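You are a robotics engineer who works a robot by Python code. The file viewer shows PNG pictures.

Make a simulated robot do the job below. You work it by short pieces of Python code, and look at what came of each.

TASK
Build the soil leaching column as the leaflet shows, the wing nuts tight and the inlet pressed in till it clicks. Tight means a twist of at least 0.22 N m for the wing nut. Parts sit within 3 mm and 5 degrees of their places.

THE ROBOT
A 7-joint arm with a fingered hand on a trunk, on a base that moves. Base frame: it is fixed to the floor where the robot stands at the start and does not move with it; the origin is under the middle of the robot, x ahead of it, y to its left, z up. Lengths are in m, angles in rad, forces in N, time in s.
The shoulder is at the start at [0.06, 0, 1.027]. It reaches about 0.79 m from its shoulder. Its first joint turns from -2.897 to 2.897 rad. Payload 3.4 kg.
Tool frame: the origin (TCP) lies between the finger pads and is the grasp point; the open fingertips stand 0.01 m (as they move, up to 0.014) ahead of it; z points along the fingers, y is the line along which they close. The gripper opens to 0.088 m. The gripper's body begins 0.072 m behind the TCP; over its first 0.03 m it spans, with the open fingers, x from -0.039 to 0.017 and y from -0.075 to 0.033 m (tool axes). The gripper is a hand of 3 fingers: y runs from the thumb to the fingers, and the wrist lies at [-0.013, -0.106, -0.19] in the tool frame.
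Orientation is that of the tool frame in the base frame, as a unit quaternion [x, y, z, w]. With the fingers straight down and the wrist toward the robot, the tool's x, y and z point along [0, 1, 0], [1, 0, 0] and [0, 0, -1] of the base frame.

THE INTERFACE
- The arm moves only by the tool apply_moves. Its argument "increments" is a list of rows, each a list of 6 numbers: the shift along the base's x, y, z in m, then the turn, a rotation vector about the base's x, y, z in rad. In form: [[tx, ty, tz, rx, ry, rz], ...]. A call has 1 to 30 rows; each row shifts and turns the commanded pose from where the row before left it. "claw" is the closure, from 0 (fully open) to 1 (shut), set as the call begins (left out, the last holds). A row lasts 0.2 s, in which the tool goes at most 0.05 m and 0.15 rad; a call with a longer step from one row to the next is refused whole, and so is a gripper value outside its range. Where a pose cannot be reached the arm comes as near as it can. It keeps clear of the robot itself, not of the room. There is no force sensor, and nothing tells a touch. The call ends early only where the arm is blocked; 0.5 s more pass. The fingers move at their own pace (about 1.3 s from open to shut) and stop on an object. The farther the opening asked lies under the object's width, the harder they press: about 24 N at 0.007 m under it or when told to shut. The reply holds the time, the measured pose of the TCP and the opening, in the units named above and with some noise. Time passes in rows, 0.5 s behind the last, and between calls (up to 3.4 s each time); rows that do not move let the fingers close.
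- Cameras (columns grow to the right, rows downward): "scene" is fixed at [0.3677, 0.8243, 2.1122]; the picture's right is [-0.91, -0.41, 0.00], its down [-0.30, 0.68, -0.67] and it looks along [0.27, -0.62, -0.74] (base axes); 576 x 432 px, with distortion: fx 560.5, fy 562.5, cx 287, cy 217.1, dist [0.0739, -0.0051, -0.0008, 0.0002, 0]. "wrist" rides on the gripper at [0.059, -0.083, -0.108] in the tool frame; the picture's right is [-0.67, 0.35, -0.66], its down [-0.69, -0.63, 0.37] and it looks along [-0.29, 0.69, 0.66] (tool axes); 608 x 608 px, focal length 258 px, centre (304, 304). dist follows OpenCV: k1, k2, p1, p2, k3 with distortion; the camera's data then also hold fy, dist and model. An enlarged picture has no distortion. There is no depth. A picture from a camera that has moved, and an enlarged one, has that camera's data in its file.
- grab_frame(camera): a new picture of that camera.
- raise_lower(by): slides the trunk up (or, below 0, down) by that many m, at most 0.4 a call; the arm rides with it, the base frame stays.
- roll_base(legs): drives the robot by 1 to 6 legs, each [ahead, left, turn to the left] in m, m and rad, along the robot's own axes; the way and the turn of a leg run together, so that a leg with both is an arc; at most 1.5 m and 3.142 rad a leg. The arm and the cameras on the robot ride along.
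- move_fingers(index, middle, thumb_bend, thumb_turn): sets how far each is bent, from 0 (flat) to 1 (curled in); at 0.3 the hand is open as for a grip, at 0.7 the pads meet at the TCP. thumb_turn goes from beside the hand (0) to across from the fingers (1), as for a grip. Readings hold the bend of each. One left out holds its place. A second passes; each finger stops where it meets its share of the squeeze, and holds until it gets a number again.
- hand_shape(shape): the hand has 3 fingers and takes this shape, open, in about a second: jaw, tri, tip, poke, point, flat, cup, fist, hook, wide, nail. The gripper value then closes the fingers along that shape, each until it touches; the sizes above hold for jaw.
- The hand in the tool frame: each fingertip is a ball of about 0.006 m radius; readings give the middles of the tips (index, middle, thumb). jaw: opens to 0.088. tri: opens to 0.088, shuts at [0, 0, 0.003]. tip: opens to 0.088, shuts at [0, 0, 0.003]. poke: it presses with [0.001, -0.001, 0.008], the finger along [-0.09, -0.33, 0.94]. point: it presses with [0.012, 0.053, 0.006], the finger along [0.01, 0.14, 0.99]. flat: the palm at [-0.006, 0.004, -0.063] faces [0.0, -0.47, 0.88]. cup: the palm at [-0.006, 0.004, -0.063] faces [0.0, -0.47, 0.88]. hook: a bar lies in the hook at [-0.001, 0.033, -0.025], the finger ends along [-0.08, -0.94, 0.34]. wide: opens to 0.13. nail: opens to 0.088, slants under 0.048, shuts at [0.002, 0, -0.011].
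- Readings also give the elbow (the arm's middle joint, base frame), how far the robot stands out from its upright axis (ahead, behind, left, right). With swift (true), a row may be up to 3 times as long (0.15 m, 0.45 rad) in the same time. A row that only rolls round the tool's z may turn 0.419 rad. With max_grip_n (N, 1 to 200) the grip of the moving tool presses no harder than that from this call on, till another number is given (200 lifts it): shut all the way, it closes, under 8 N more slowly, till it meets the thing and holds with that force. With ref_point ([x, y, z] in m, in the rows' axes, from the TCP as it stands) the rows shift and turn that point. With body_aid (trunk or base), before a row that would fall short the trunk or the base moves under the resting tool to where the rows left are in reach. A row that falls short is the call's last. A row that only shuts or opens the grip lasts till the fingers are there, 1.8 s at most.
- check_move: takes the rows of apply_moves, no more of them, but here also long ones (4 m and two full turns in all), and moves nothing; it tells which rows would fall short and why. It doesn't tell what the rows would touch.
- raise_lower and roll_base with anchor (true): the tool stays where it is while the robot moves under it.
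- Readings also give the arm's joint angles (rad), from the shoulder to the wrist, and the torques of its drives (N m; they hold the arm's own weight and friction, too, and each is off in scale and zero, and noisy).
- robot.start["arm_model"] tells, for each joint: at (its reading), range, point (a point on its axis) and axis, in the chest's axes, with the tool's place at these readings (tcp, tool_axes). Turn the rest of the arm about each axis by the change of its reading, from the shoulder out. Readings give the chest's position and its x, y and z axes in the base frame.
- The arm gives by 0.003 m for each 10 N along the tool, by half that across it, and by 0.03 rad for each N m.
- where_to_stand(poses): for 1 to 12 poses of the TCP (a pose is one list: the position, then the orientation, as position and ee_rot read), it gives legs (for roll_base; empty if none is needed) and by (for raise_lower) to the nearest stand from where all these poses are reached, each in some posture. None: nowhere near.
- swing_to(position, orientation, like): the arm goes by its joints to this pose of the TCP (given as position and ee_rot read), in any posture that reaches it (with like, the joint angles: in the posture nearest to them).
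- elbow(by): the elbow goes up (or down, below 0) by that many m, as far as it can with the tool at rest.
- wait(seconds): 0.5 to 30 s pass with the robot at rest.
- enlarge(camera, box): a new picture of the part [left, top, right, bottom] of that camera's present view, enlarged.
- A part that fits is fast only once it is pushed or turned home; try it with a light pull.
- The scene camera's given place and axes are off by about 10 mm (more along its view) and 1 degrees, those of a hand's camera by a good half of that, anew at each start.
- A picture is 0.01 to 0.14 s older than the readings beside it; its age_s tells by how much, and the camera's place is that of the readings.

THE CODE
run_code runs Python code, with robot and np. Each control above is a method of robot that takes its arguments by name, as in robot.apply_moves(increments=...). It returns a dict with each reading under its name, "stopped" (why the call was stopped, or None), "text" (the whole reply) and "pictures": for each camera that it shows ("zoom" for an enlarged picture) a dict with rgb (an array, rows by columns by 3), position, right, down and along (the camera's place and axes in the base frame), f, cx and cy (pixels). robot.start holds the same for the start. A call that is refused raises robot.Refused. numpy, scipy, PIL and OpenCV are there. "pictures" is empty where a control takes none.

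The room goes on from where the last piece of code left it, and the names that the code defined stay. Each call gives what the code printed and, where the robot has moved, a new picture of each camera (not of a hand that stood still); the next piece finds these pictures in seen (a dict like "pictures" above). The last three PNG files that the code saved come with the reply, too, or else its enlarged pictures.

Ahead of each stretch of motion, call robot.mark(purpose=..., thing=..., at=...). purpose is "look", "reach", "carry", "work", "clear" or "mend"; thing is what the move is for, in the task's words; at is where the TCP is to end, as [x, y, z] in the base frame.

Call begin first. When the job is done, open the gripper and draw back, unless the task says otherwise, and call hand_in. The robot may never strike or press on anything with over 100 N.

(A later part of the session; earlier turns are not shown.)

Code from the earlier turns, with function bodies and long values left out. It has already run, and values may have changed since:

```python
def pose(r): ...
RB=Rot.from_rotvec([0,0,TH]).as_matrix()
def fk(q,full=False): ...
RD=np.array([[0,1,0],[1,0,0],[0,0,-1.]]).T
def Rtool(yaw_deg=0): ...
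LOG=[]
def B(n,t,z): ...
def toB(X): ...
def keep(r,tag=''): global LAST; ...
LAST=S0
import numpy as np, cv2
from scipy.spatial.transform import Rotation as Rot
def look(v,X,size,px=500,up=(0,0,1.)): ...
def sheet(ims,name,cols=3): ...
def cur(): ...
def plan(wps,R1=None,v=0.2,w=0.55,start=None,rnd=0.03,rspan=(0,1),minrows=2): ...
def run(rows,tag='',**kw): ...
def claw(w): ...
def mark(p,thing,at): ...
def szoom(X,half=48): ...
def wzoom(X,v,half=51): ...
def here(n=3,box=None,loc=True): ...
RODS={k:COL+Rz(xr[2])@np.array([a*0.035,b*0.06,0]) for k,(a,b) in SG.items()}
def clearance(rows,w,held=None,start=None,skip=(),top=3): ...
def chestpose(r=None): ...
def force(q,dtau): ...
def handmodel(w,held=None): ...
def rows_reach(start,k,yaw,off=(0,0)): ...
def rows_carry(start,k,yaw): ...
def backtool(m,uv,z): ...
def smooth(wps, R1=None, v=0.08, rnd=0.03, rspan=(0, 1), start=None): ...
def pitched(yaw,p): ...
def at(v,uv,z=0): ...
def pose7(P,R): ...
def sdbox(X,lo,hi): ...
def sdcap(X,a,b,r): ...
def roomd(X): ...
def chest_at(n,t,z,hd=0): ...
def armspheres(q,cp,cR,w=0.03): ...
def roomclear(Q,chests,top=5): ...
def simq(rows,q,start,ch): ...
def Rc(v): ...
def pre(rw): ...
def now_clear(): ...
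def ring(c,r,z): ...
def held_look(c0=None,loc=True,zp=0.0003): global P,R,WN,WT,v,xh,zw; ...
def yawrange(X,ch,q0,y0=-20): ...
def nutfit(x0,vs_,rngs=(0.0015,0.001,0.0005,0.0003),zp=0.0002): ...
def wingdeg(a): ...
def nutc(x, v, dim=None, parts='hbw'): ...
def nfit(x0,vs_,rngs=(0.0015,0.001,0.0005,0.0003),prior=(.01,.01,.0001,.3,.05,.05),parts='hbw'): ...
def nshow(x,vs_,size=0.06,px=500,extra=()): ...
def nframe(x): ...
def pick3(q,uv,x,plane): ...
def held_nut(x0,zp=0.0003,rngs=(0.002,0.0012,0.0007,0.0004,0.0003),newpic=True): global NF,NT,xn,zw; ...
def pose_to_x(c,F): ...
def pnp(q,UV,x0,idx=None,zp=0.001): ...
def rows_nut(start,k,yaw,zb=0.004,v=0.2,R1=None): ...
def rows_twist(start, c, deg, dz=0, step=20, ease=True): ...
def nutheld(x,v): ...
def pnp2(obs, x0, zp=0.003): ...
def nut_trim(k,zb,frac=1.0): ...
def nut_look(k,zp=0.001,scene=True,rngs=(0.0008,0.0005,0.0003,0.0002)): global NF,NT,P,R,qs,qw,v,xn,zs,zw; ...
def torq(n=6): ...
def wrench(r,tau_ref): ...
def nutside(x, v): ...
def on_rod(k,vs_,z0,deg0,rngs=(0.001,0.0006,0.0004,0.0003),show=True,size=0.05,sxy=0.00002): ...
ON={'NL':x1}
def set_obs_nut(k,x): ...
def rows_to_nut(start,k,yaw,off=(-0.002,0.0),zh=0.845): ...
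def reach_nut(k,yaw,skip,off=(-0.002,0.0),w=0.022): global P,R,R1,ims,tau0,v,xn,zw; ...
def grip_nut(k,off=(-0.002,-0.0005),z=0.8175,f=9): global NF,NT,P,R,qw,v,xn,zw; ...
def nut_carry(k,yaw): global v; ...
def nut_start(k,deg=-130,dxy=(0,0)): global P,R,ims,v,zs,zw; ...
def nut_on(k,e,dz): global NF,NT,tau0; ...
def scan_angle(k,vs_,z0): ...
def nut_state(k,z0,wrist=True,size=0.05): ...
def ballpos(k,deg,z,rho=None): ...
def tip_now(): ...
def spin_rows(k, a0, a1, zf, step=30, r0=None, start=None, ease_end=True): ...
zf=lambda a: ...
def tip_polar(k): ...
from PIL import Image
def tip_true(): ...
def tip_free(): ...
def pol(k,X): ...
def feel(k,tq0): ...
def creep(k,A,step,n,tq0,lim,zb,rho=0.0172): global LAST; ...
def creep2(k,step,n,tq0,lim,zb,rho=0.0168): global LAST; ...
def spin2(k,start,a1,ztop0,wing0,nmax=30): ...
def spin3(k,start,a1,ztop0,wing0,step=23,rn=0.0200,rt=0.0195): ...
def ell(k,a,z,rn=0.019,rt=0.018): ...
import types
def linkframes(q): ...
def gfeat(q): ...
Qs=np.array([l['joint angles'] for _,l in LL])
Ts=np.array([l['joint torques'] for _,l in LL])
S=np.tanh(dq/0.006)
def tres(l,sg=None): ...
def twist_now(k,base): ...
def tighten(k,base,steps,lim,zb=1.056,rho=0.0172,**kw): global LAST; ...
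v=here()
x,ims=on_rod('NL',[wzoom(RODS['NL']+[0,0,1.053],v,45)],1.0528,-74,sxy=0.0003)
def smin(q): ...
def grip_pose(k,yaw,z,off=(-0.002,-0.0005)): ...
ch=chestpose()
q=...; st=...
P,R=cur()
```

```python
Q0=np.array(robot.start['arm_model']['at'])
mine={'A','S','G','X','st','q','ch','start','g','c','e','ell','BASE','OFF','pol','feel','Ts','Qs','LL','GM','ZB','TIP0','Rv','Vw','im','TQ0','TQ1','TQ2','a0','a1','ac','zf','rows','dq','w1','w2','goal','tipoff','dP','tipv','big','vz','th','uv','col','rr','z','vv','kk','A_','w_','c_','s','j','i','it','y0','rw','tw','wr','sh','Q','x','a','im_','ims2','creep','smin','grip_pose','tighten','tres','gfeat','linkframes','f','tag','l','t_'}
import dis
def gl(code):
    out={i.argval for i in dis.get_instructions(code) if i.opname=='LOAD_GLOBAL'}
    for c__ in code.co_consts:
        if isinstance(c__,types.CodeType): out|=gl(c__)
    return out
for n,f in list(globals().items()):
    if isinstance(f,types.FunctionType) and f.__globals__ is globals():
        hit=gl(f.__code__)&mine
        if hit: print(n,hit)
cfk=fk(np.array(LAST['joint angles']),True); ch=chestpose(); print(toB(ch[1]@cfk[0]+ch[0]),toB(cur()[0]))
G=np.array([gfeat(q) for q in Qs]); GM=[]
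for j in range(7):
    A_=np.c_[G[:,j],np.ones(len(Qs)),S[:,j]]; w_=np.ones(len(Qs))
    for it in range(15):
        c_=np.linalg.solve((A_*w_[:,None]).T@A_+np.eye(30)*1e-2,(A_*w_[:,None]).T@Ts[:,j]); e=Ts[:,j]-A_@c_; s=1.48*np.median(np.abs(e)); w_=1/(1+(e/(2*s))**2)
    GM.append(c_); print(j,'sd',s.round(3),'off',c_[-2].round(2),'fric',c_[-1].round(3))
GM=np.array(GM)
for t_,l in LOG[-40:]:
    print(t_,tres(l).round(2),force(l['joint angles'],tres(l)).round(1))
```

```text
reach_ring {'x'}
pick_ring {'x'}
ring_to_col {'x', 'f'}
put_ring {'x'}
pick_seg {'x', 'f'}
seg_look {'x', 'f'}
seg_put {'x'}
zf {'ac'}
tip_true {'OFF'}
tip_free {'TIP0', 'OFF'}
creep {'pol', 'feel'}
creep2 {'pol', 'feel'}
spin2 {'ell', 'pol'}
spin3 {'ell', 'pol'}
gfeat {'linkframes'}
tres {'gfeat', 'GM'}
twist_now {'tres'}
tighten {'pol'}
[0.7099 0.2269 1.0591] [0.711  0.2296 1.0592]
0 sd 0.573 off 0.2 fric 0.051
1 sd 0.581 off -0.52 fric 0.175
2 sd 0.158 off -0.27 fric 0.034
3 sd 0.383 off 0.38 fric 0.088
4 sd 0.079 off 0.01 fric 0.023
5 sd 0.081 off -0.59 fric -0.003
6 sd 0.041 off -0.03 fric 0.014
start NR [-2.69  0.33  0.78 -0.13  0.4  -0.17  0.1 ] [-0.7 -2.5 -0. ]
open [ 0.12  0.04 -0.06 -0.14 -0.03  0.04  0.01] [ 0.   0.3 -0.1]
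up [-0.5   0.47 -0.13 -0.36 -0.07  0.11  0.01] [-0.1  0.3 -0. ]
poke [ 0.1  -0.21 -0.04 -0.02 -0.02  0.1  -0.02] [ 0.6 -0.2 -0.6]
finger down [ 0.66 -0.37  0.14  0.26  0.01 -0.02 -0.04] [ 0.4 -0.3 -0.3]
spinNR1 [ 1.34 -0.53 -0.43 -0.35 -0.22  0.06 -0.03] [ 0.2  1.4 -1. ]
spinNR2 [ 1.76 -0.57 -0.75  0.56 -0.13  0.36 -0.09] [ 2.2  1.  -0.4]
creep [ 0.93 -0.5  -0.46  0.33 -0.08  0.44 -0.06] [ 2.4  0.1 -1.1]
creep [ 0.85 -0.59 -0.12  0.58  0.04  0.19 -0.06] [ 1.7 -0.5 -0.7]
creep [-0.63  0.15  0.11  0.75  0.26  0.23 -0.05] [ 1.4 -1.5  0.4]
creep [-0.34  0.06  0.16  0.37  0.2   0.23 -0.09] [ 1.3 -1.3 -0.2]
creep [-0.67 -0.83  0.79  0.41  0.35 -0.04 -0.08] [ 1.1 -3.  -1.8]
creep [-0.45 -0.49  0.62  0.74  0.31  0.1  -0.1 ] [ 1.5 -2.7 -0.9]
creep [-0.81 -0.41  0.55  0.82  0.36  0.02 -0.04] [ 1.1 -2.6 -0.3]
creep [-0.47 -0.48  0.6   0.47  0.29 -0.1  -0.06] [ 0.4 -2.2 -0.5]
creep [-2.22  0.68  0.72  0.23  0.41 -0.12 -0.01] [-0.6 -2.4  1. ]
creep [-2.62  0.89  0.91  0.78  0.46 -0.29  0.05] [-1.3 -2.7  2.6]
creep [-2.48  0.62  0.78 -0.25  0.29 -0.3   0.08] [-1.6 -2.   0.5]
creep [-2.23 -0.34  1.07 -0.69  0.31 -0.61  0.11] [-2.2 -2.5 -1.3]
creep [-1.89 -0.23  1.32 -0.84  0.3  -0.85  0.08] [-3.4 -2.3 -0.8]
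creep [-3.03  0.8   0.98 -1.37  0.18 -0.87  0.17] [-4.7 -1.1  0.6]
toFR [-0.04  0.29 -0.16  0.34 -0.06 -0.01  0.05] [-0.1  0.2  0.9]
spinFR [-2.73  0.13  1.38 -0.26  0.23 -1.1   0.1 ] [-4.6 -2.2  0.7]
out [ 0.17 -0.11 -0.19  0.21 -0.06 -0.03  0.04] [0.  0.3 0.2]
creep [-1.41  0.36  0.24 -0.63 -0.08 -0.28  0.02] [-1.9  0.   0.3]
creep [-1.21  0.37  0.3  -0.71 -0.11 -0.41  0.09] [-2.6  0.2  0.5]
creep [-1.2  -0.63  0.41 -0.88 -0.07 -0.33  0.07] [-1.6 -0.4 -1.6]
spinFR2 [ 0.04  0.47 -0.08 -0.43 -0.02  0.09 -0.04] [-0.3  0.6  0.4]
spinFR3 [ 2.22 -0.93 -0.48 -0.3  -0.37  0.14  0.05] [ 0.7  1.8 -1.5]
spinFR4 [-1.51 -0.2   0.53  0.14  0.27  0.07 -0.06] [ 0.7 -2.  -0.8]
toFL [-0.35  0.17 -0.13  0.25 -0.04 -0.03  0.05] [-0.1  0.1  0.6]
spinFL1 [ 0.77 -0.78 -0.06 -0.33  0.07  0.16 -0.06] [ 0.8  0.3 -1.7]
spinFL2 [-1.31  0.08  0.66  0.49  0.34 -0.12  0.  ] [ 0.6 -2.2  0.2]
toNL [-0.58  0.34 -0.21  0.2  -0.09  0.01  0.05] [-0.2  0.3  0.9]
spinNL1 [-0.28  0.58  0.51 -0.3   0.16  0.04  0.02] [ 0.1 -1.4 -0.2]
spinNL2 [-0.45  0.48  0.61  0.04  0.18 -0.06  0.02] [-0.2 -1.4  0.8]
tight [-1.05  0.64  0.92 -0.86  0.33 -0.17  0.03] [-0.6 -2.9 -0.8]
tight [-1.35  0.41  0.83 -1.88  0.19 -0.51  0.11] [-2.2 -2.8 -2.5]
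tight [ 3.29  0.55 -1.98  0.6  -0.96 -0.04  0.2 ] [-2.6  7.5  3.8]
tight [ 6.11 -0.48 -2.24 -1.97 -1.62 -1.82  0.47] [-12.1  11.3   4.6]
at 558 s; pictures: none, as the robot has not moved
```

```python
P,R=cur(); ch=chestpose(); q=np.array(LAST['joint angles']); print(smin(q))
st=(P,R)
for kk,y0 in [('NL',1),('FR',64),('NR',3),('FL',57)]:
    g,R1=grip_pose(kk,y0,1.053)
    rw=plan([np.r_[st[0][:2],1.085],g+[0,0,0.032],g],R1,v=0.1,w=0.7,start=st,rnd=0.01,rspan=(0.15,0.85))
    Q,st,e=simq(rw,q,st,ch); q=Q[-1]; print(kk,len(rw),q.round(2),'smin path %.4f end %.4f'%(min(smin(a) for a in Q),smin(q)),e)
    st0=st
    rw=rows_twist(st,np.r_[RODS[kk][:2],1.053],-(y0+40),step=8.4); Q,st,e=simq(rw,q,st,ch); q=Q[-1]; print('  twist',q.round(2),np.array([smin(a) for a in Q]).round(3),e)
    clearance(rw,0.024,start=st0,skip=('on'+kk,),top=3)
SG=np.array([0.6,0.55,0.17,0.38,0.09,0.09,0.045])*1.3
def wr6(l,k,base=0,sF=15.,sM=0.08):
    q=np.array(l['joint angles']); cp,cR=chestpose(); c,R_,pts,axs=fk(q,True)
    P_,Rp=pose(l); c0=c+cR.T@(np.r_[RODS[k][:2],1.052]-P_)
    Jw=np.c_[np.cross(axs,c0-pts)@cR.T@RB,axs@cR.T@RB]
    Hh=(Jw/SG[:,None]); Cc=np.linalg.inv(Hh.T@Hh+np.diag(1/np.array([sF,sF,sF,sM,sM,2.])**2))
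    return Cc@Hh.T@(-(tres(l)-base)/SG),np.sqrt(np.diag(Cc))
for t_,l in LOG[-75:]:
    if t_ in('twist','start NR','start FL','start FR'): print(t_,[a.round(3) for a in wr6(l,{'twist':'NL'}.get(t_,t_[-2:]))])
print([a.round(3) for a in wr6(LAST,'NL')])
```

```text
0.02536338361769209
NL 18 [ 0.37 -0.16  0.    2.24  0.51  0.52 -0.79] smin path 0.0164 end 0.0471 4.667595066829606e-16
  twist [ 0.84 -0.22  0.68  2.25 -0.35  0.53  0.8 ] [0.045 0.041 0.041 0.043 0.046 0.047] 2.553173318377996e-16
clear: [('pl2', 1, 'thumb', 0), ('pl5', 4, 'index', 4), ('NL', 5, 'thumb', 0)] rows 6
FR 21 [ 0.69  0.71  0.07  1.08  0.58  1.51 -1.85] smin path 0.0480 end 0.0607 4.451417141189734e-16
  twist [-0.01  0.22 -0.46  1.83 -0.13  0.49  0.37] [0.064 0.069 0.072 0.075 0.076 0.075 0.071 0.065 0.058 0.052 0.048 0.045 0.045 0.046] 3.2226752325519233e-16
clear: [('pl3', 1, 'thumb', 0), ('pl0', 4, 'thumb', 8), ('FR', 5, 'thumb', 6)] rows 14
NR 11 [ 0.35  0.09 -0.37  1.97  0.74  0.74 -1.26] smin path 0.0468 end 0.0655 3.0657141227401325e-16
  twist [ 0.23 -0.02 -0.26  2.1  -0.27  0.45  0.4 ] [0.061 0.053 0.045 0.04  0.037 0.037 0.039] 2.964906171272245e-16
clear: [('pl0', 1, 'thumb', 0), ('pl3', 4, 'index', 2), ('NR', 5, 'thumb', 3)] rows 7
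FL 20 [ 0.21  0.4  -0.28  1.58  0.8   1.24 -1.78] smin path 0.0394 end 0.0836 3.698387043421246e-16
  twist [-0.39  0.1  -0.49  1.97 -0.54  0.6   0.96] [0.084 0.085 0.084 0.077 0.067 0.058 0.049 0.042 0.038 0.038 0.041 0.046 0.049] 3.4868686045779144e-16
clear: [('pl5', 1, 'thumb', 0), ('pl2', 4, 'thumb', 5), ('FL', 5, 'thumb', 9)] rows 13
twist [array([-0.344, -1.079,  2.585,  0.005, -0.01 ,  0.082]), array([0.706, 0.501, 1.049, 0.074, 0.08 , 0.081])]
start FL [array([ 0.107, -0.876,  2.721,  0.024, -0.002,  0.079]), array([0.648, 0.512, 0.997, 0.075, 0.08 , 0.081])]
start FR [array([-0.024, -1.861,  3.125,  0.016, -0.007,  0.059]), array([0.654, 0.512, 0.912, 0.077, 0.08 , 0.081])]
start NR [array([-0.704, -2.386, -0.166,  0.005, -0.009,  0.113]), array([0.675, 0.56 , 1.012, 0.077, 0.08 , 0.081])]
[array([-11.695,  10.061,   4.279,   0.01 ,  -0.004,   0.165]), array([0.739, 0.708, 1.398, 0.076, 0.08 , 0.085])]
at 558 s; pictures: none, as the robot has not moved
```

```python
P,R=cur()
rows=smooth([P+B(-0.003,0.004,0.002),P+B(-0.003,0.004,0.030)],v=0.06,rnd=0.003)
mark('clear','wing nut',P+rows[:,:3].sum(0))
r=run(rows,'up')
print(force(LAST['joint angles'],tres(LAST)).round(1))
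r=keep(robot.hand_shape(shape='jaw'),'jaw')
P,R=cur()
g,R1=grip_pose('NL',2,1.076)
rows=plan([np.r_[g[:2],P[2]],g],R1,v=0.05,w=0.7,rnd=0.004,rspan=(0,0.85))
print(len(rows),robot.check_move(increments=rows.tolist())['text'][:30])
mark('reach','wing nut',grip_pose('NL',2,1.053)[0])
r=run(np.r_[rows,np.zeros((1,6))],'over NL',claw=claw(0.024),max_grip_n=200)
print(r['fingertips'],force(LAST['joint angles'],tres(LAST)).round(1))
v=here()
ims=nut_state('NL',1.053)
sheet(ims,'a1')
```

```text
up stop: None t 560.3 TCPb [0.7095 0.2288 1.0879] rot(deg) [  0.31  -0.22 -84.75] w 0.0 q [1.59, 0.138, 1.775, 1.979, -0.805, 1.342, 1.906]
[0.3 0.4 0.6]
jaw stop: None t 561.2 TCPb [0.7093 0.2288 1.0878] rot(deg) [  0.31  -0.22 -84.87] w 0.0787 q [1.59, 0.138, 1.777, 1.981, -0.805, 1.342, 1.906]
15 every row is in reach
fingerti
over NL stop: None t 564.8 TCPb [0.7216 0.2107 1.0756] rot(deg) [-0.11 -0.35  2.14] w 0.0226 q [1.824, 1.1, 2.016, 2.197, -1.239, 1.031, 0.513]
[[0.0055, 0.0153, 0.0032], [-0.0093, 0.018, 0.003], [0.0001, -0.018, 0.0026]] [-0.3  0.   0.5]
loc: lms 209 edge pts 137 med 0.26 dev mm [ 0.9687 -0.5693  0.7422] mrad [ 0.218   0.8032 -0.6091]
vision TCPb [0.7212 0.2111 1.0762] rot [-0.24 -0.24  2.26] reading-vision mm [ 0.3897 -0.4118 -0.6321]
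torques [0.08, -7.13, 2.99, -3.73, -0.14, -0.45, 0.09] chest [0.2983 0.3038 1.1009]
  fit n 333 inl 0.63 med mm 0.107
NL top z 1.0528 wing -75.0 xy mm [0.14 0.05]
at 565 s; pictures: scene, wrist, a1.png
```

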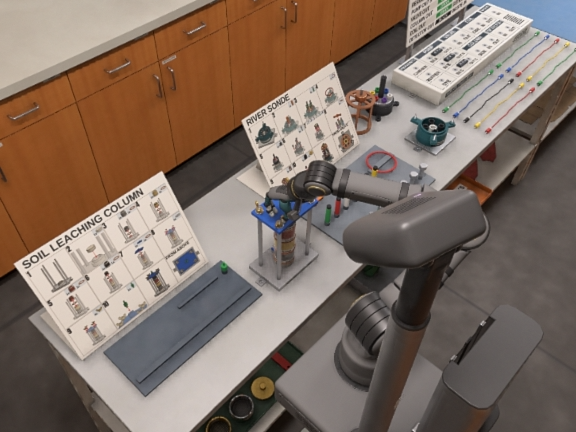

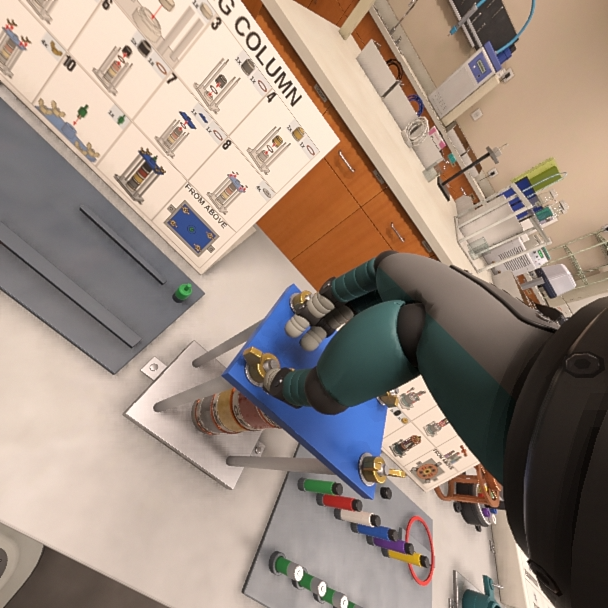

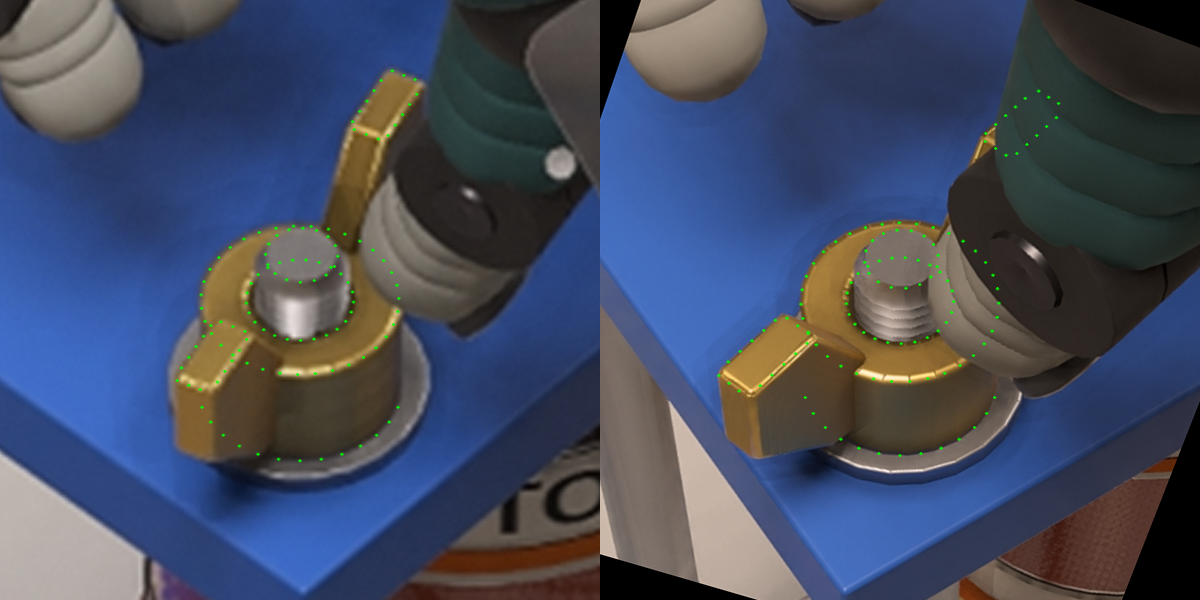

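```python
print(now_clear())
P,R=cur(); g,R1=grip_pose('NL',2.2,1.0532)
d=g-B(0.7213,0.2110,1.0760); print(toB(d))
rows=np.array([np.r_[d*a,0,0,0] for a in (0.2,0.3,0.3,0.2,0)])
r=run(rows,'down'); print(force(LAST['joint angles'],tres(LAST)).round(1),wr6(LAST,'NL')[0].round(3))
B0=tres(LAST)
r=run([[0]*6]*3,'grip',claw=1.0); print(r['fingertips'],wr6(LAST,'NL')[0].round(3))
v=here()
c=RODS['NL']+[0,0,1.052]
Image.fromarray(np.hstack([look(szoom(c,24),c,0.06,700)['rgb'],look(wzoom(c,v,55),c,0.06,700)['rgb']])).save('a1.png')
```

```text
elbow [0.33  0.075 1.233] chest [0.2983 0.3038 1.1009]
  room: [('col', 26, 'thumb', 0), ('mat', 243, 'index', 0), ('top', 266, 'thumb', 0), ('apron', 266, 'thumb', 0), ('leaf', 285, 'middle', 0)]
0.026072836894534074
[-0.0008  0.0006 -0.0228]
down stop: None t 565.9 TCPb [0.7192 0.2119 1.0536] rot(deg) [-0.11 -0.35  2.14] w 0.0226 q [1.836, 1.101, 1.962, 2.255, -1.292, 0.972, 0.548]
[-0.8 -0.1  1.2] [-1.06  -0.167  1.109  0.009  0.006  0.061]
grip stop: None t 567.6 TCPb [0.719  0.213  1.0526] rot(deg) [-0.2  -0.28  2.3 ] w 0.0071 q [1.838, 1.101, 1.962, 2.26, -1.292, 0.972, 0.55]
[[0.0056, 0.0029, 0.0009], [-0.0109, 0.0125, 0.0031], [-0.0002, -0.0097, 0.0026]] [-3.003  4.23  -1.046 -0.026 -0.007  0.06 ]
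loc: lms 181 edge pts 138 med 0.27 dev mm [-0.2514  0.6001  0.0395] mrad [ 0.301  -1.5083  0.2511]
vision TCPb [0.7178 0.2145 1.0522] rot [-0.22 -0.2   2.33] reading-vision mm [ 1.1575 -1.5415  0.4282]
torques [2.08, -7.12, 2.97, -6.19, -1.03, -0.52, -0.01] chest [0.2985 0.3052 1.1003]
at 568 s; pictures: scene, wrist, a1.png
```

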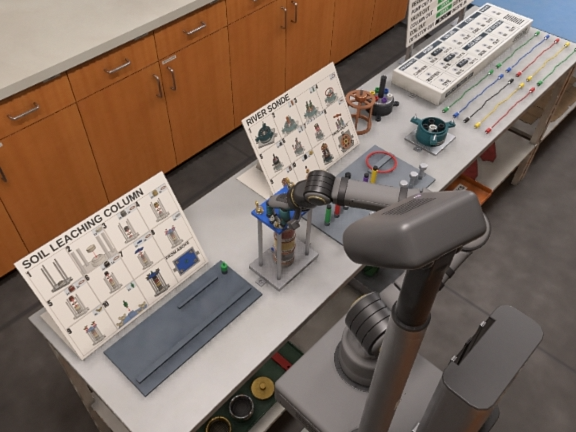

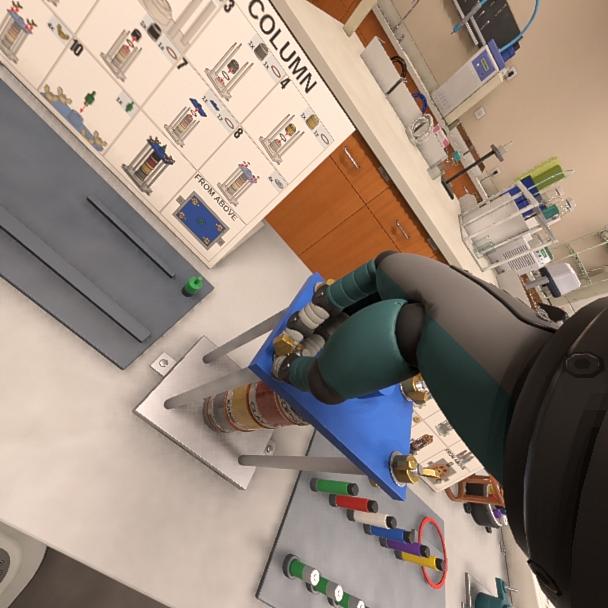

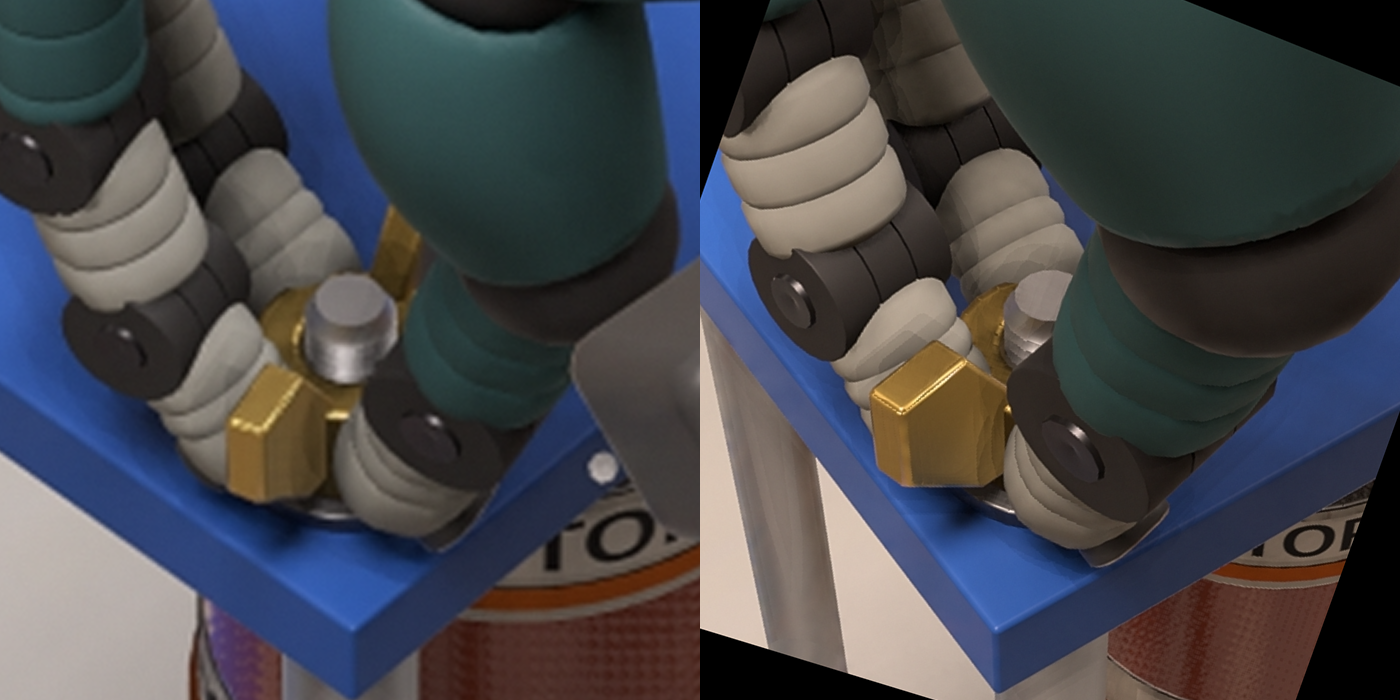

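```python
def twist_steps(k,steps,lim,ax=(-0.004,0.001),null=0.00012):
    global LAST
    out=[]
    for st_ in steps:
        P,R=cur(); W=wr6(LAST,k)[0]
        row=rows_twist((P,R),P+R@[ax[0],ax[1],0],-st_,step=9,ease=False)
        row[0,:3]+=RB@np.r_[np.clip(W[:2]*null,-0.0008,0.0008),0]
        r=robot.apply_moves(increments=row.tolist()); LAST=r; LOG.append(('twist',{k_:v_ for k_,v_ in r.items() if k_ not in('pictures','text')}))
        W=wr6(r,k)[0]; yw=Rot.from_matrix(RB.T@pose(r)[1]@RD.T).as_rotvec(degrees=True)[2]; out.append((yw,W[5]))
        print('yaw %.1f'%yw,toB(pose(r)[0]).round(4),'F',W[:3].round(1),'T %.3f'%W[5],'q7',r['joint torques'][6],'w',r['width'],np.array(r['fingertips'])[:,1].round(4),r['stopped'],r['time_s'])
        if W[5]>lim or r['stopped']: break
    return out
mark('work','wing nut',cur()[0])
o=twist_steps('NL',[8,8,7,6,6,6],0.30)
v=here()
ims=nut_state('NL',1.0528)
sheet(ims,'a1')
```

```text
yaw -5.4 [0.7188 0.2162 1.0513] F [-2.2  7.2 -1.8] T 0.055 q7 -0.08 w 0.0049 [ 0.0015  0.0096 -0.0048] None 568.3
yaw -13.4 [0.7197 0.2173 1.0524] F [ 0.5  9.9 -3.2] T -0.009 q7 -0.22 w 0.0049 [ 0.0001  0.0106 -0.0064] None 569.1
yaw -20.4 [0.721  0.2187 1.0526] F [ 2.  10.  -4.7] T 0.126 q7 -0.12 w 0.0046 [-0.0009  0.0098 -0.0043] None 569.9
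yaw -26.2 [0.7215 0.2185 1.0518] F [ 2.4  5.5 -1.7] T 0.227 q7 0.07 w 0.0038 [-0.002   0.011  -0.0061] None 570.7
yaw -32.4 [0.7224 0.2165 1.0521] F [-3.2  1.7  0.1] T 0.286 q7 0.28 w 0.0028 [-0.0019  0.011  -0.0053] None 571.5
yaw -38.2 [0.7228 0.2163 1.0521] F [-1.3  2.1 -0.6] T 0.344 q7 0.29 w 0.0034 [-0.0019  0.011  -0.0046] None 572.1
loc: lms 61 edge pts 131 med 0.29 dev mm [-0.2898  1.2005  0.1924] mrad [ 0.8137 -1.2311 -1.5858]
vision TCPb [0.7222 0.217  1.0526] rot [ -0.23   0.01 -38.1 ] reading-vision mm [ 0.6299 -0.7115 -0.5228]
torques [0.9, -4.55, 1.56, -6.64, -0.56, 0.11, 0.29] chest [0.2988 0.3046 1.0998]
  fit n 197 inl 0.43 med mm 0.206
NL top z 1.0528 wing 87.5 xy mm [-0.04 -0.02]
at 572 s; pictures: scene, wrist, a1.png
```

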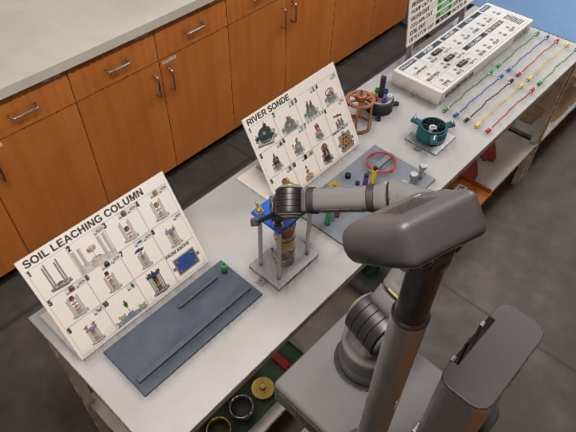

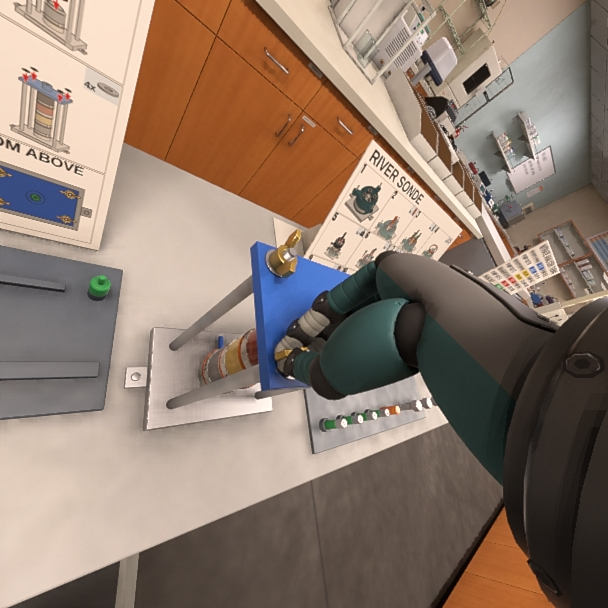

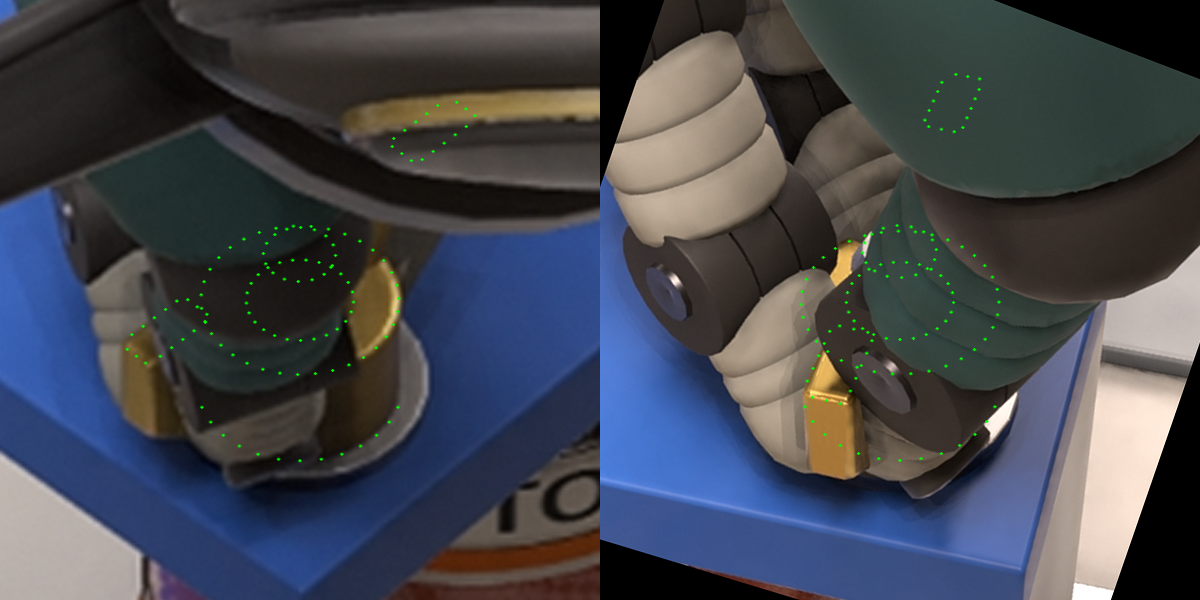

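```python
o=twist_steps('NL',[6,6],0.41,ax=(-0.0055,0.003))
v=here()
c=RODS['NL']+[0,0,1.0528]
x,ims=on_rod('NL',[szoom(c,30),wzoom(c,v,45)],1.0528,82)
sheet(ims,'a1')
```

```text
yaw -44.6 [0.7228 0.2166 1.0523] F [-2.5  0.4 -0.2] T 0.260 q7 0.3 w 0.0026 [-0.002   0.0123 -0.0052] None 572.8
yaw -50.3 [0.7228 0.2151 1.0522] F [-2.3  0.3  0.5] T 0.271 q7 0.29 w 0.0027 [-0.002   0.0123 -0.0052] None 573.5
loc: lms 87 edge pts 105 med 0.28 dev mm [0.3142 0.8805 0.5761] mrad [ 0.6796 -0.7437 -0.9495]
vision TCPb [0.7233 0.2172 1.053 ] rot [ -0.16  -0.42 -50.31] reading-vision mm [-0.4886 -2.1233 -0.7805]
torques [-0.27, -3.85, 1.6, -6.36, -0.38, -0.29, 0.29] chest [0.2987 0.3043 1.0998]
  fit n 224 inl 0.37 med mm 0.195
NL top z 1.0521 wing 79.2 xy mm [0.22 0.07]
at 573 s; pictures: scene, wrist, a1.png
```

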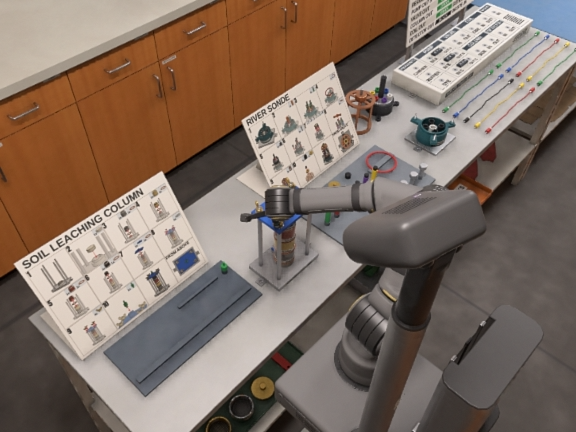

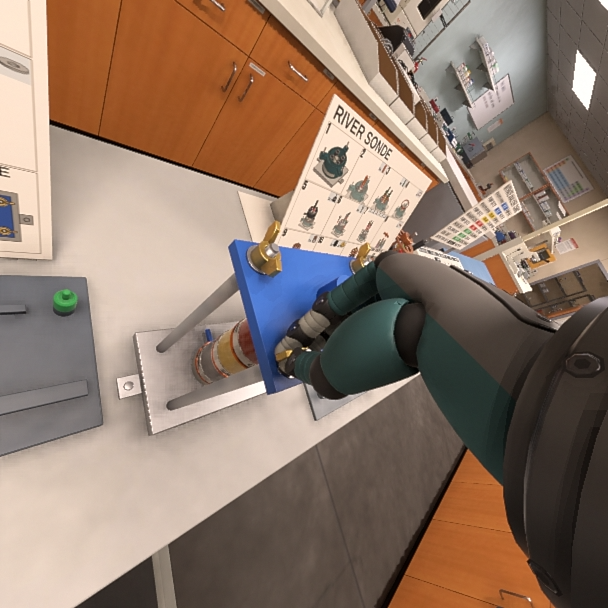

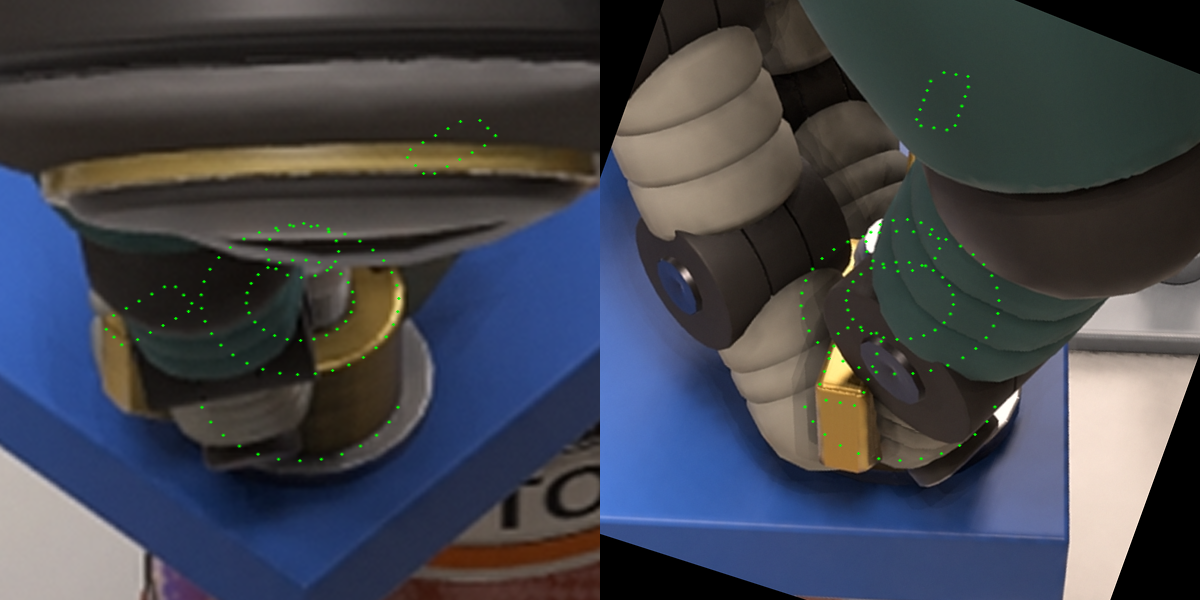

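```python
o=twist_steps('NL',[8,8,8,8],0.41,ax=(-0.0065,0.003))
print(LAST['joint angles'])
v=here()
c=RODS['NL']+[0,0,1.0528]
x,ims=on_rod('NL',[szoom(c,30),wzoom(c,v,45)],1.0526,79+(o[-1][0]+50.3)*0.85)
sheet(ims,'a1')
```

```text
yaw -58.5 [0.7231 0.2147 1.0521] F [-3.3  0.7 -0.1] T 0.306 q7 0.34 w 0.0037 [-0.0024  0.0127 -0.0052] None 574.1
yaw -66.6 [0.7234 0.2151 1.0533] F [-1.2  1.8  0.3] T 0.284 q7 0.27 w 0.0041 [-0.0024  0.0138 -0.0052] None 574.9
yaw -74.4 [0.7246 0.2155 1.0527] F [-2.4  1.4 -0.2] T 0.213 q7 0.25 w 0.0041 [-0.0024  0.0131 -0.0038] None 575.9
yaw -82.1 [0.7241 0.214  1.0526] F [-1.7 -0.1  0.5] T 0.345 q7 0.34 w 0.0037 [-0.0024  0.0125 -0.0038] None 576.6
[1.251, 0.342, 1.473, 2.005, -1.028, 1.354, 2.014]
loc: lms 111 edge pts 104 med 0.28 dev mm [ 1.0604 -0.2038  0.8149] mrad [ 1.6893 -0.4814 -0.925 ]
vision TCPb [0.7258 0.215  1.0525] rot [ -0.41  -0.18 -82.19] reading-vision mm [-1.7281 -0.958   0.0513]
torques [-0.12, -4.08, 0.88, -6.31, -0.21, -0.16, 0.34] chest [0.2991 0.3028 1.1005]
  fit n 209 inl 0.5 med mm 0.153
NL top z 1.0528 wing 55.1 xy mm [-0.04 -0.01]
at 577 s; pictures: scene, wrist, a1.png
```

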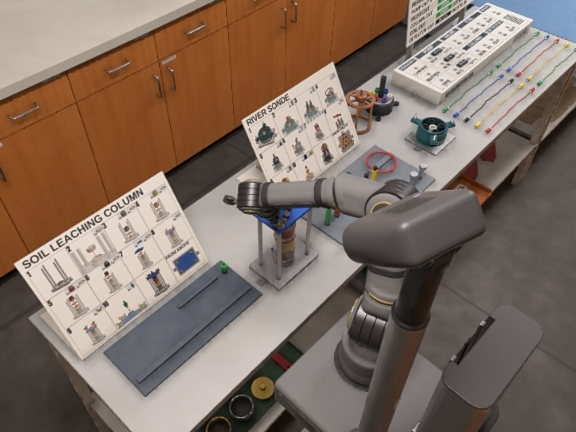

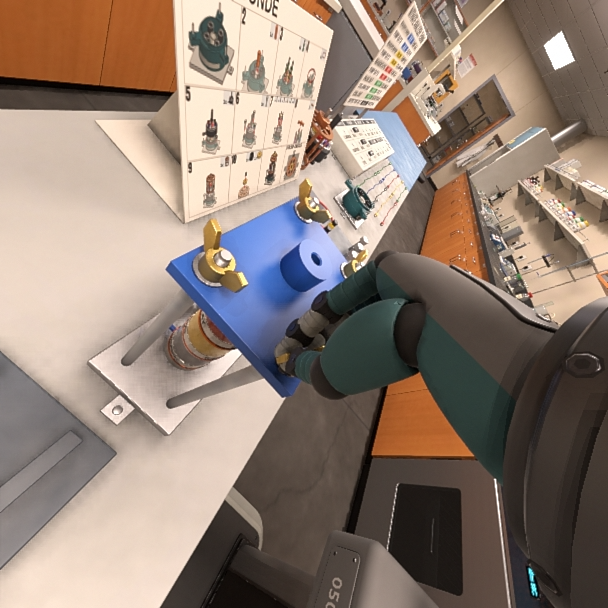

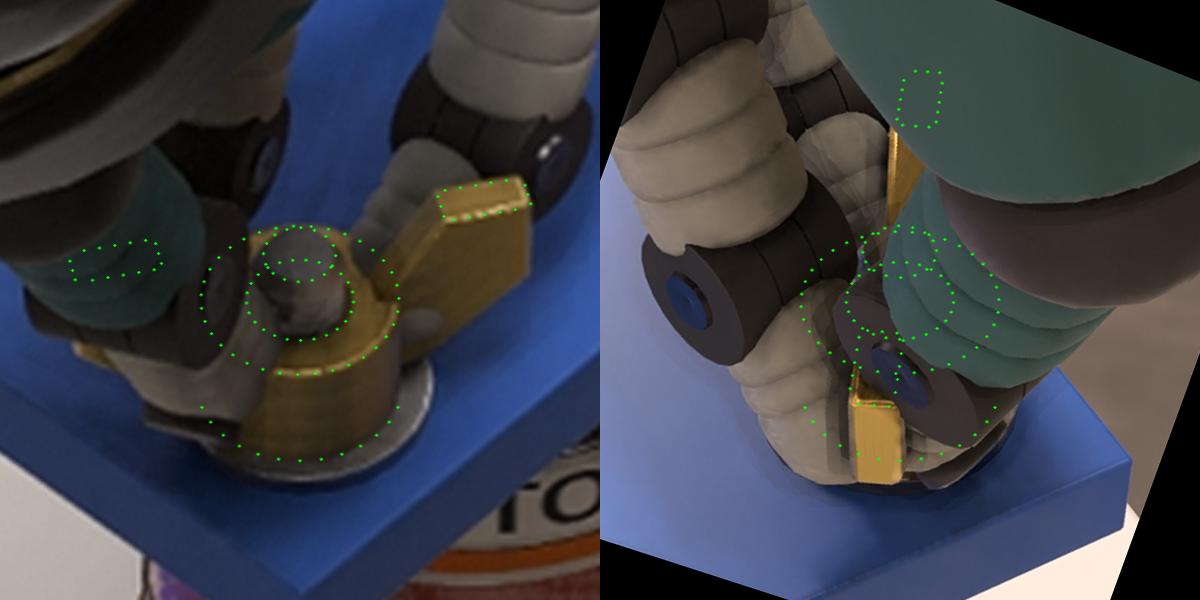

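```python
o=twist_steps('NL',[8.4,8.4,8.4,8.4,8.4],0.43,ax=(-0.0065,0.003))
print(LAST['joint angles'])
v=here()
c=RODS['NL']+[0,0,1.0528]
x,ims=on_rod('NL',[szoom(c,30),wzoom(c,v,45)],1.0526,55+(o[-1][0]+82.1)*0.75)
sheet(ims,'a1')
```

```text
yaw -90.4 [0.7261 0.2141 1.0523] F [-1.6  0.7 -0.2] T 0.400 q7 0.39 w 0.0037 [-0.0031  0.0125 -0.0041] None 577.4
yaw -98.5 [0.7268 0.2127 1.0523] F [-1.2  0.1 -0.4] T 0.440 q7 0.42 w 0.0037 [-0.0031  0.0125 -0.0041] None 578.2
[1.002, 0.44, 1.271, 1.866, -0.998, 1.56, 2.234]
loc: lms 83 edge pts 104 med 0.3 dev mm [ 1.3808 -0.3598  0.5166] mrad [ 1.0216  0.2375 -0.1096]
vision TCPb [0.7277 0.2133 1.0525] rot [ -0.45  -0.12 -98.54] reading-vision mm [-0.9217 -0.6717 -0.2418]
torques [1.63, -7.19, 1.16, -5.81, -0.27, 0.05, 0.42] chest [0.2993 0.3029 1.1004]
  fit n 238 inl 0.47 med mm 0.162
NL top z 1.0530 wing 44.3 xy mm [-0.16  0.11]
at 578 s; pictures: scene, wrist, a1.png
```

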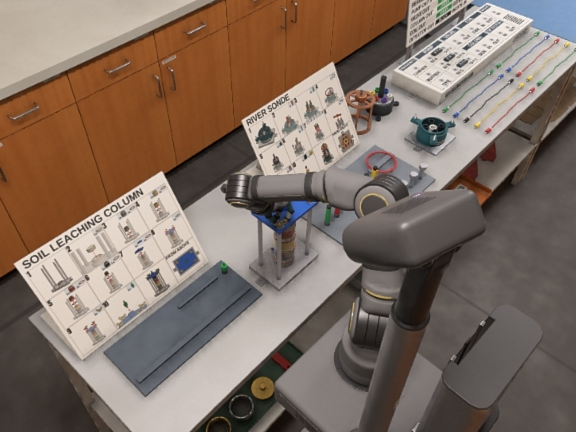

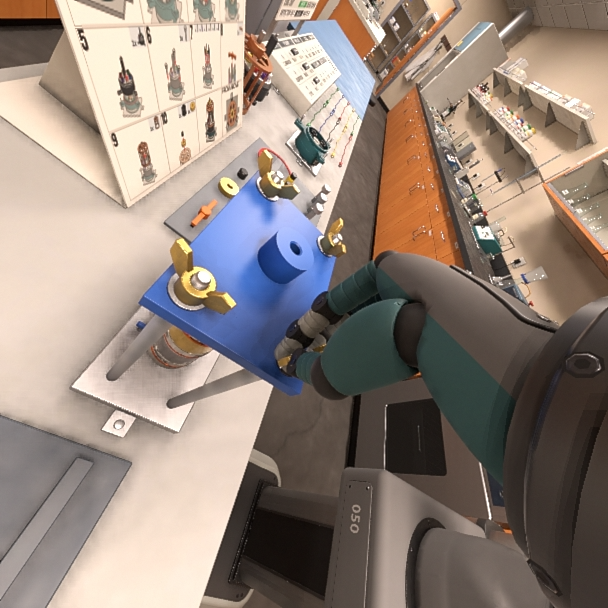

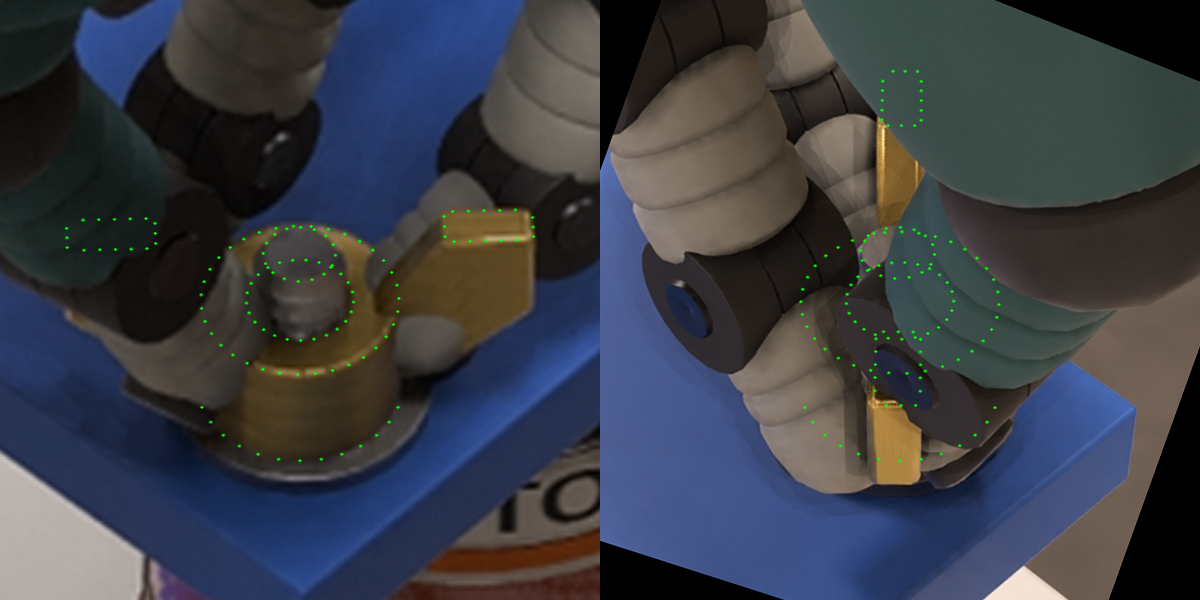

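```python
ON['NL']=x; set_obs_nut('NL',x)
def leave_and_hover(kfrom,kto,yaw,zh=1.076,w=0.026):
    global v
    P,R=cur(); g,R1=grip_pose(kto,yaw,zh)
    up=np.r_[P[:2],1.082]
    rows=plan([up,np.r_[g[:2],1.082],g],R1,v=0.06,w=0.72,rnd=0.006,rspan=(0.16,0.97))
    rows=np.r_[np.zeros((1,6)),rows,np.zeros((1,6))]
    X=toB(P)+np.array([toB(x_) for x_ in np.cumsum(rows[:,:3],0)]); yw=np.degrees(np.cumsum(rows[:,5])); print(np.c_[X,yw].round(4)[:9])
    return rows
rows=leave_and_hover('NL','FR',49)
print(len(rows)); clearance(rows[5:],0.026,start=(cur()[0]+rows[:5,:3].sum(0),Rot.from_rotvec(rows[:5,3:].sum(0)).as_matrix()@cur()[1]),top=4); print(pre(rows))
```

```text
[[ 0.7277  0.2133  1.0525  0.    ]
 [ 0.7277  0.2133  1.0543  0.    ]
 [ 0.7277  0.2133  1.0586  0.    ]
 [ 0.7277  0.2133  1.0654  0.    ]
 [ 0.7277  0.2133  1.0729  0.    ]
 [ 0.7282  0.2122  1.0802  1.2143]
 [ 0.7314  0.2059  1.082   9.4192]
 [ 0.7348  0.1991  1.082  17.6241]
 [ 0.7381  0.1924  1.082  25.829 ]]
27
clear: [('onNL', 2, 'index', 0), ('onFR', 3, 'thumb', 20), ('stack', 8, 'thumb', 10), ('NL', 9, 'middle', 0)] rows 22
sim [ 1.36  1.35  1.84  1.26 -0.93  1.48 -0.87] 0.0 elbow [0.438 0.059 1.165] rows 27
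  room: [('col', 2, 'index', 0), ('mat', 214, 'thumb', 0), ('top', 241, 'thumb', 0), ('apron', 241, 'thumb', 0), ('leaf', 257, 'cam', 0)]
every row is in reach
0.0021721010117655764
at 578 s; pictures: scene, wrist
```

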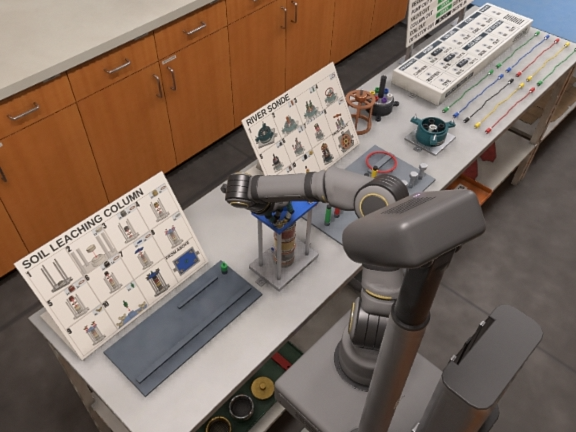

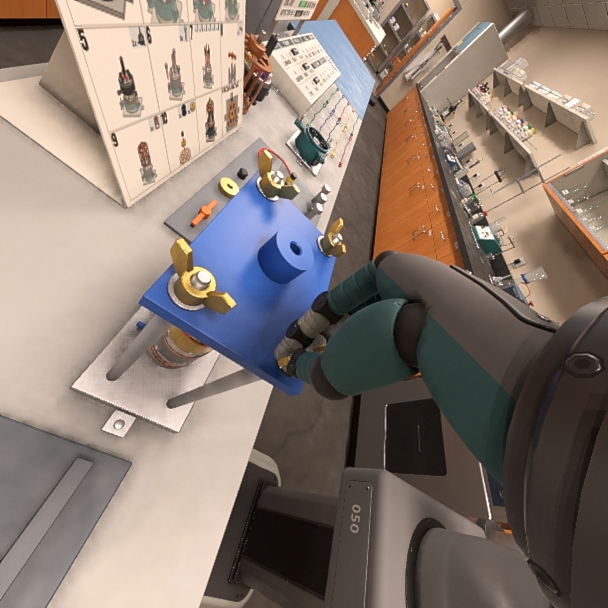

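```python
mark('clear','wing nut',cur()[0]+[0,0,0.03])
r=run(rows[:1],'open',claw=claw(0.027)); print(r['fingertips'],wr6(r,'NL')[0].round(3))
mark('reach','wing nut',grip_pose('FR',49,1.053)[0])
r=run(rows[1:],'over FR'); print(r['fingertips'],wr6(r,'FR')[0].round(3))
v=here()
ims=nut_state('FR',1.053)
x,im2=on_rod('NL',[szoom(RODS['NL']+[0,0,1.053],30)],1.0527,44); ON['NL']=x
sheet(ims+im2,'a1')
```

```text
open stop: None t 580.2 TCPb [0.7266 0.2122 1.0521] rot(deg) [ -0.18  -0.03 -99.67] w 0.0307 q [0.995, 0.445, 1.264, 1.857, -0.993, 1.571, 2.246]
[[0.0046, 0.0204, 0.0034], [-0.0087, 0.02, 0.0028], [-0.0004, -0.0197, 0.001]] [ 0.135 -0.003 -0.345 -0.001  0.    -0.007]
over FR stop: None t 585.6 TCPb [0.7869 0.0891 1.0759] rot(deg) [-0.08  0.49 47.89] w 0.0304 q [1.37, 1.363, 1.845, 1.271, -0.951, 1.475, -0.853]
[[0.0046, 0.0204, 0.0034], [-0.0087, 0.02, 0.0028], [-0.0004, -0.0197, 0.001]] [-0.116 -0.115  0.642 -0.002  0.007  0.062]
loc: lms 256 edge pts 60 med 0.35 dev mm [ 0.0462 -0.1311  0.6841] mrad [1.0297 1.0744 1.8967]
vision TCPb [0.7872 0.089  1.0762] rot [-0.26  0.3  47.95] reading-vision mm [-0.3155  0.0741 -0.276 ]
torques [0.87, -12.72, 3.4, -0.05, 0.26, -0.38, 0.08] chest [0.2992 0.3038 1.1015]
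  fit n 367 inl 0.51 med mm 0.145
FR top z 1.0533 wing -9.9 xy mm [-0.01  0.04]
  fit n 200 inl 0.6 med mm 0.101
NL top z 1.0528 wing 44.2 xy mm [0.01 0.  ]
at 586 s; pictures: scene, wrist, a1.png
```

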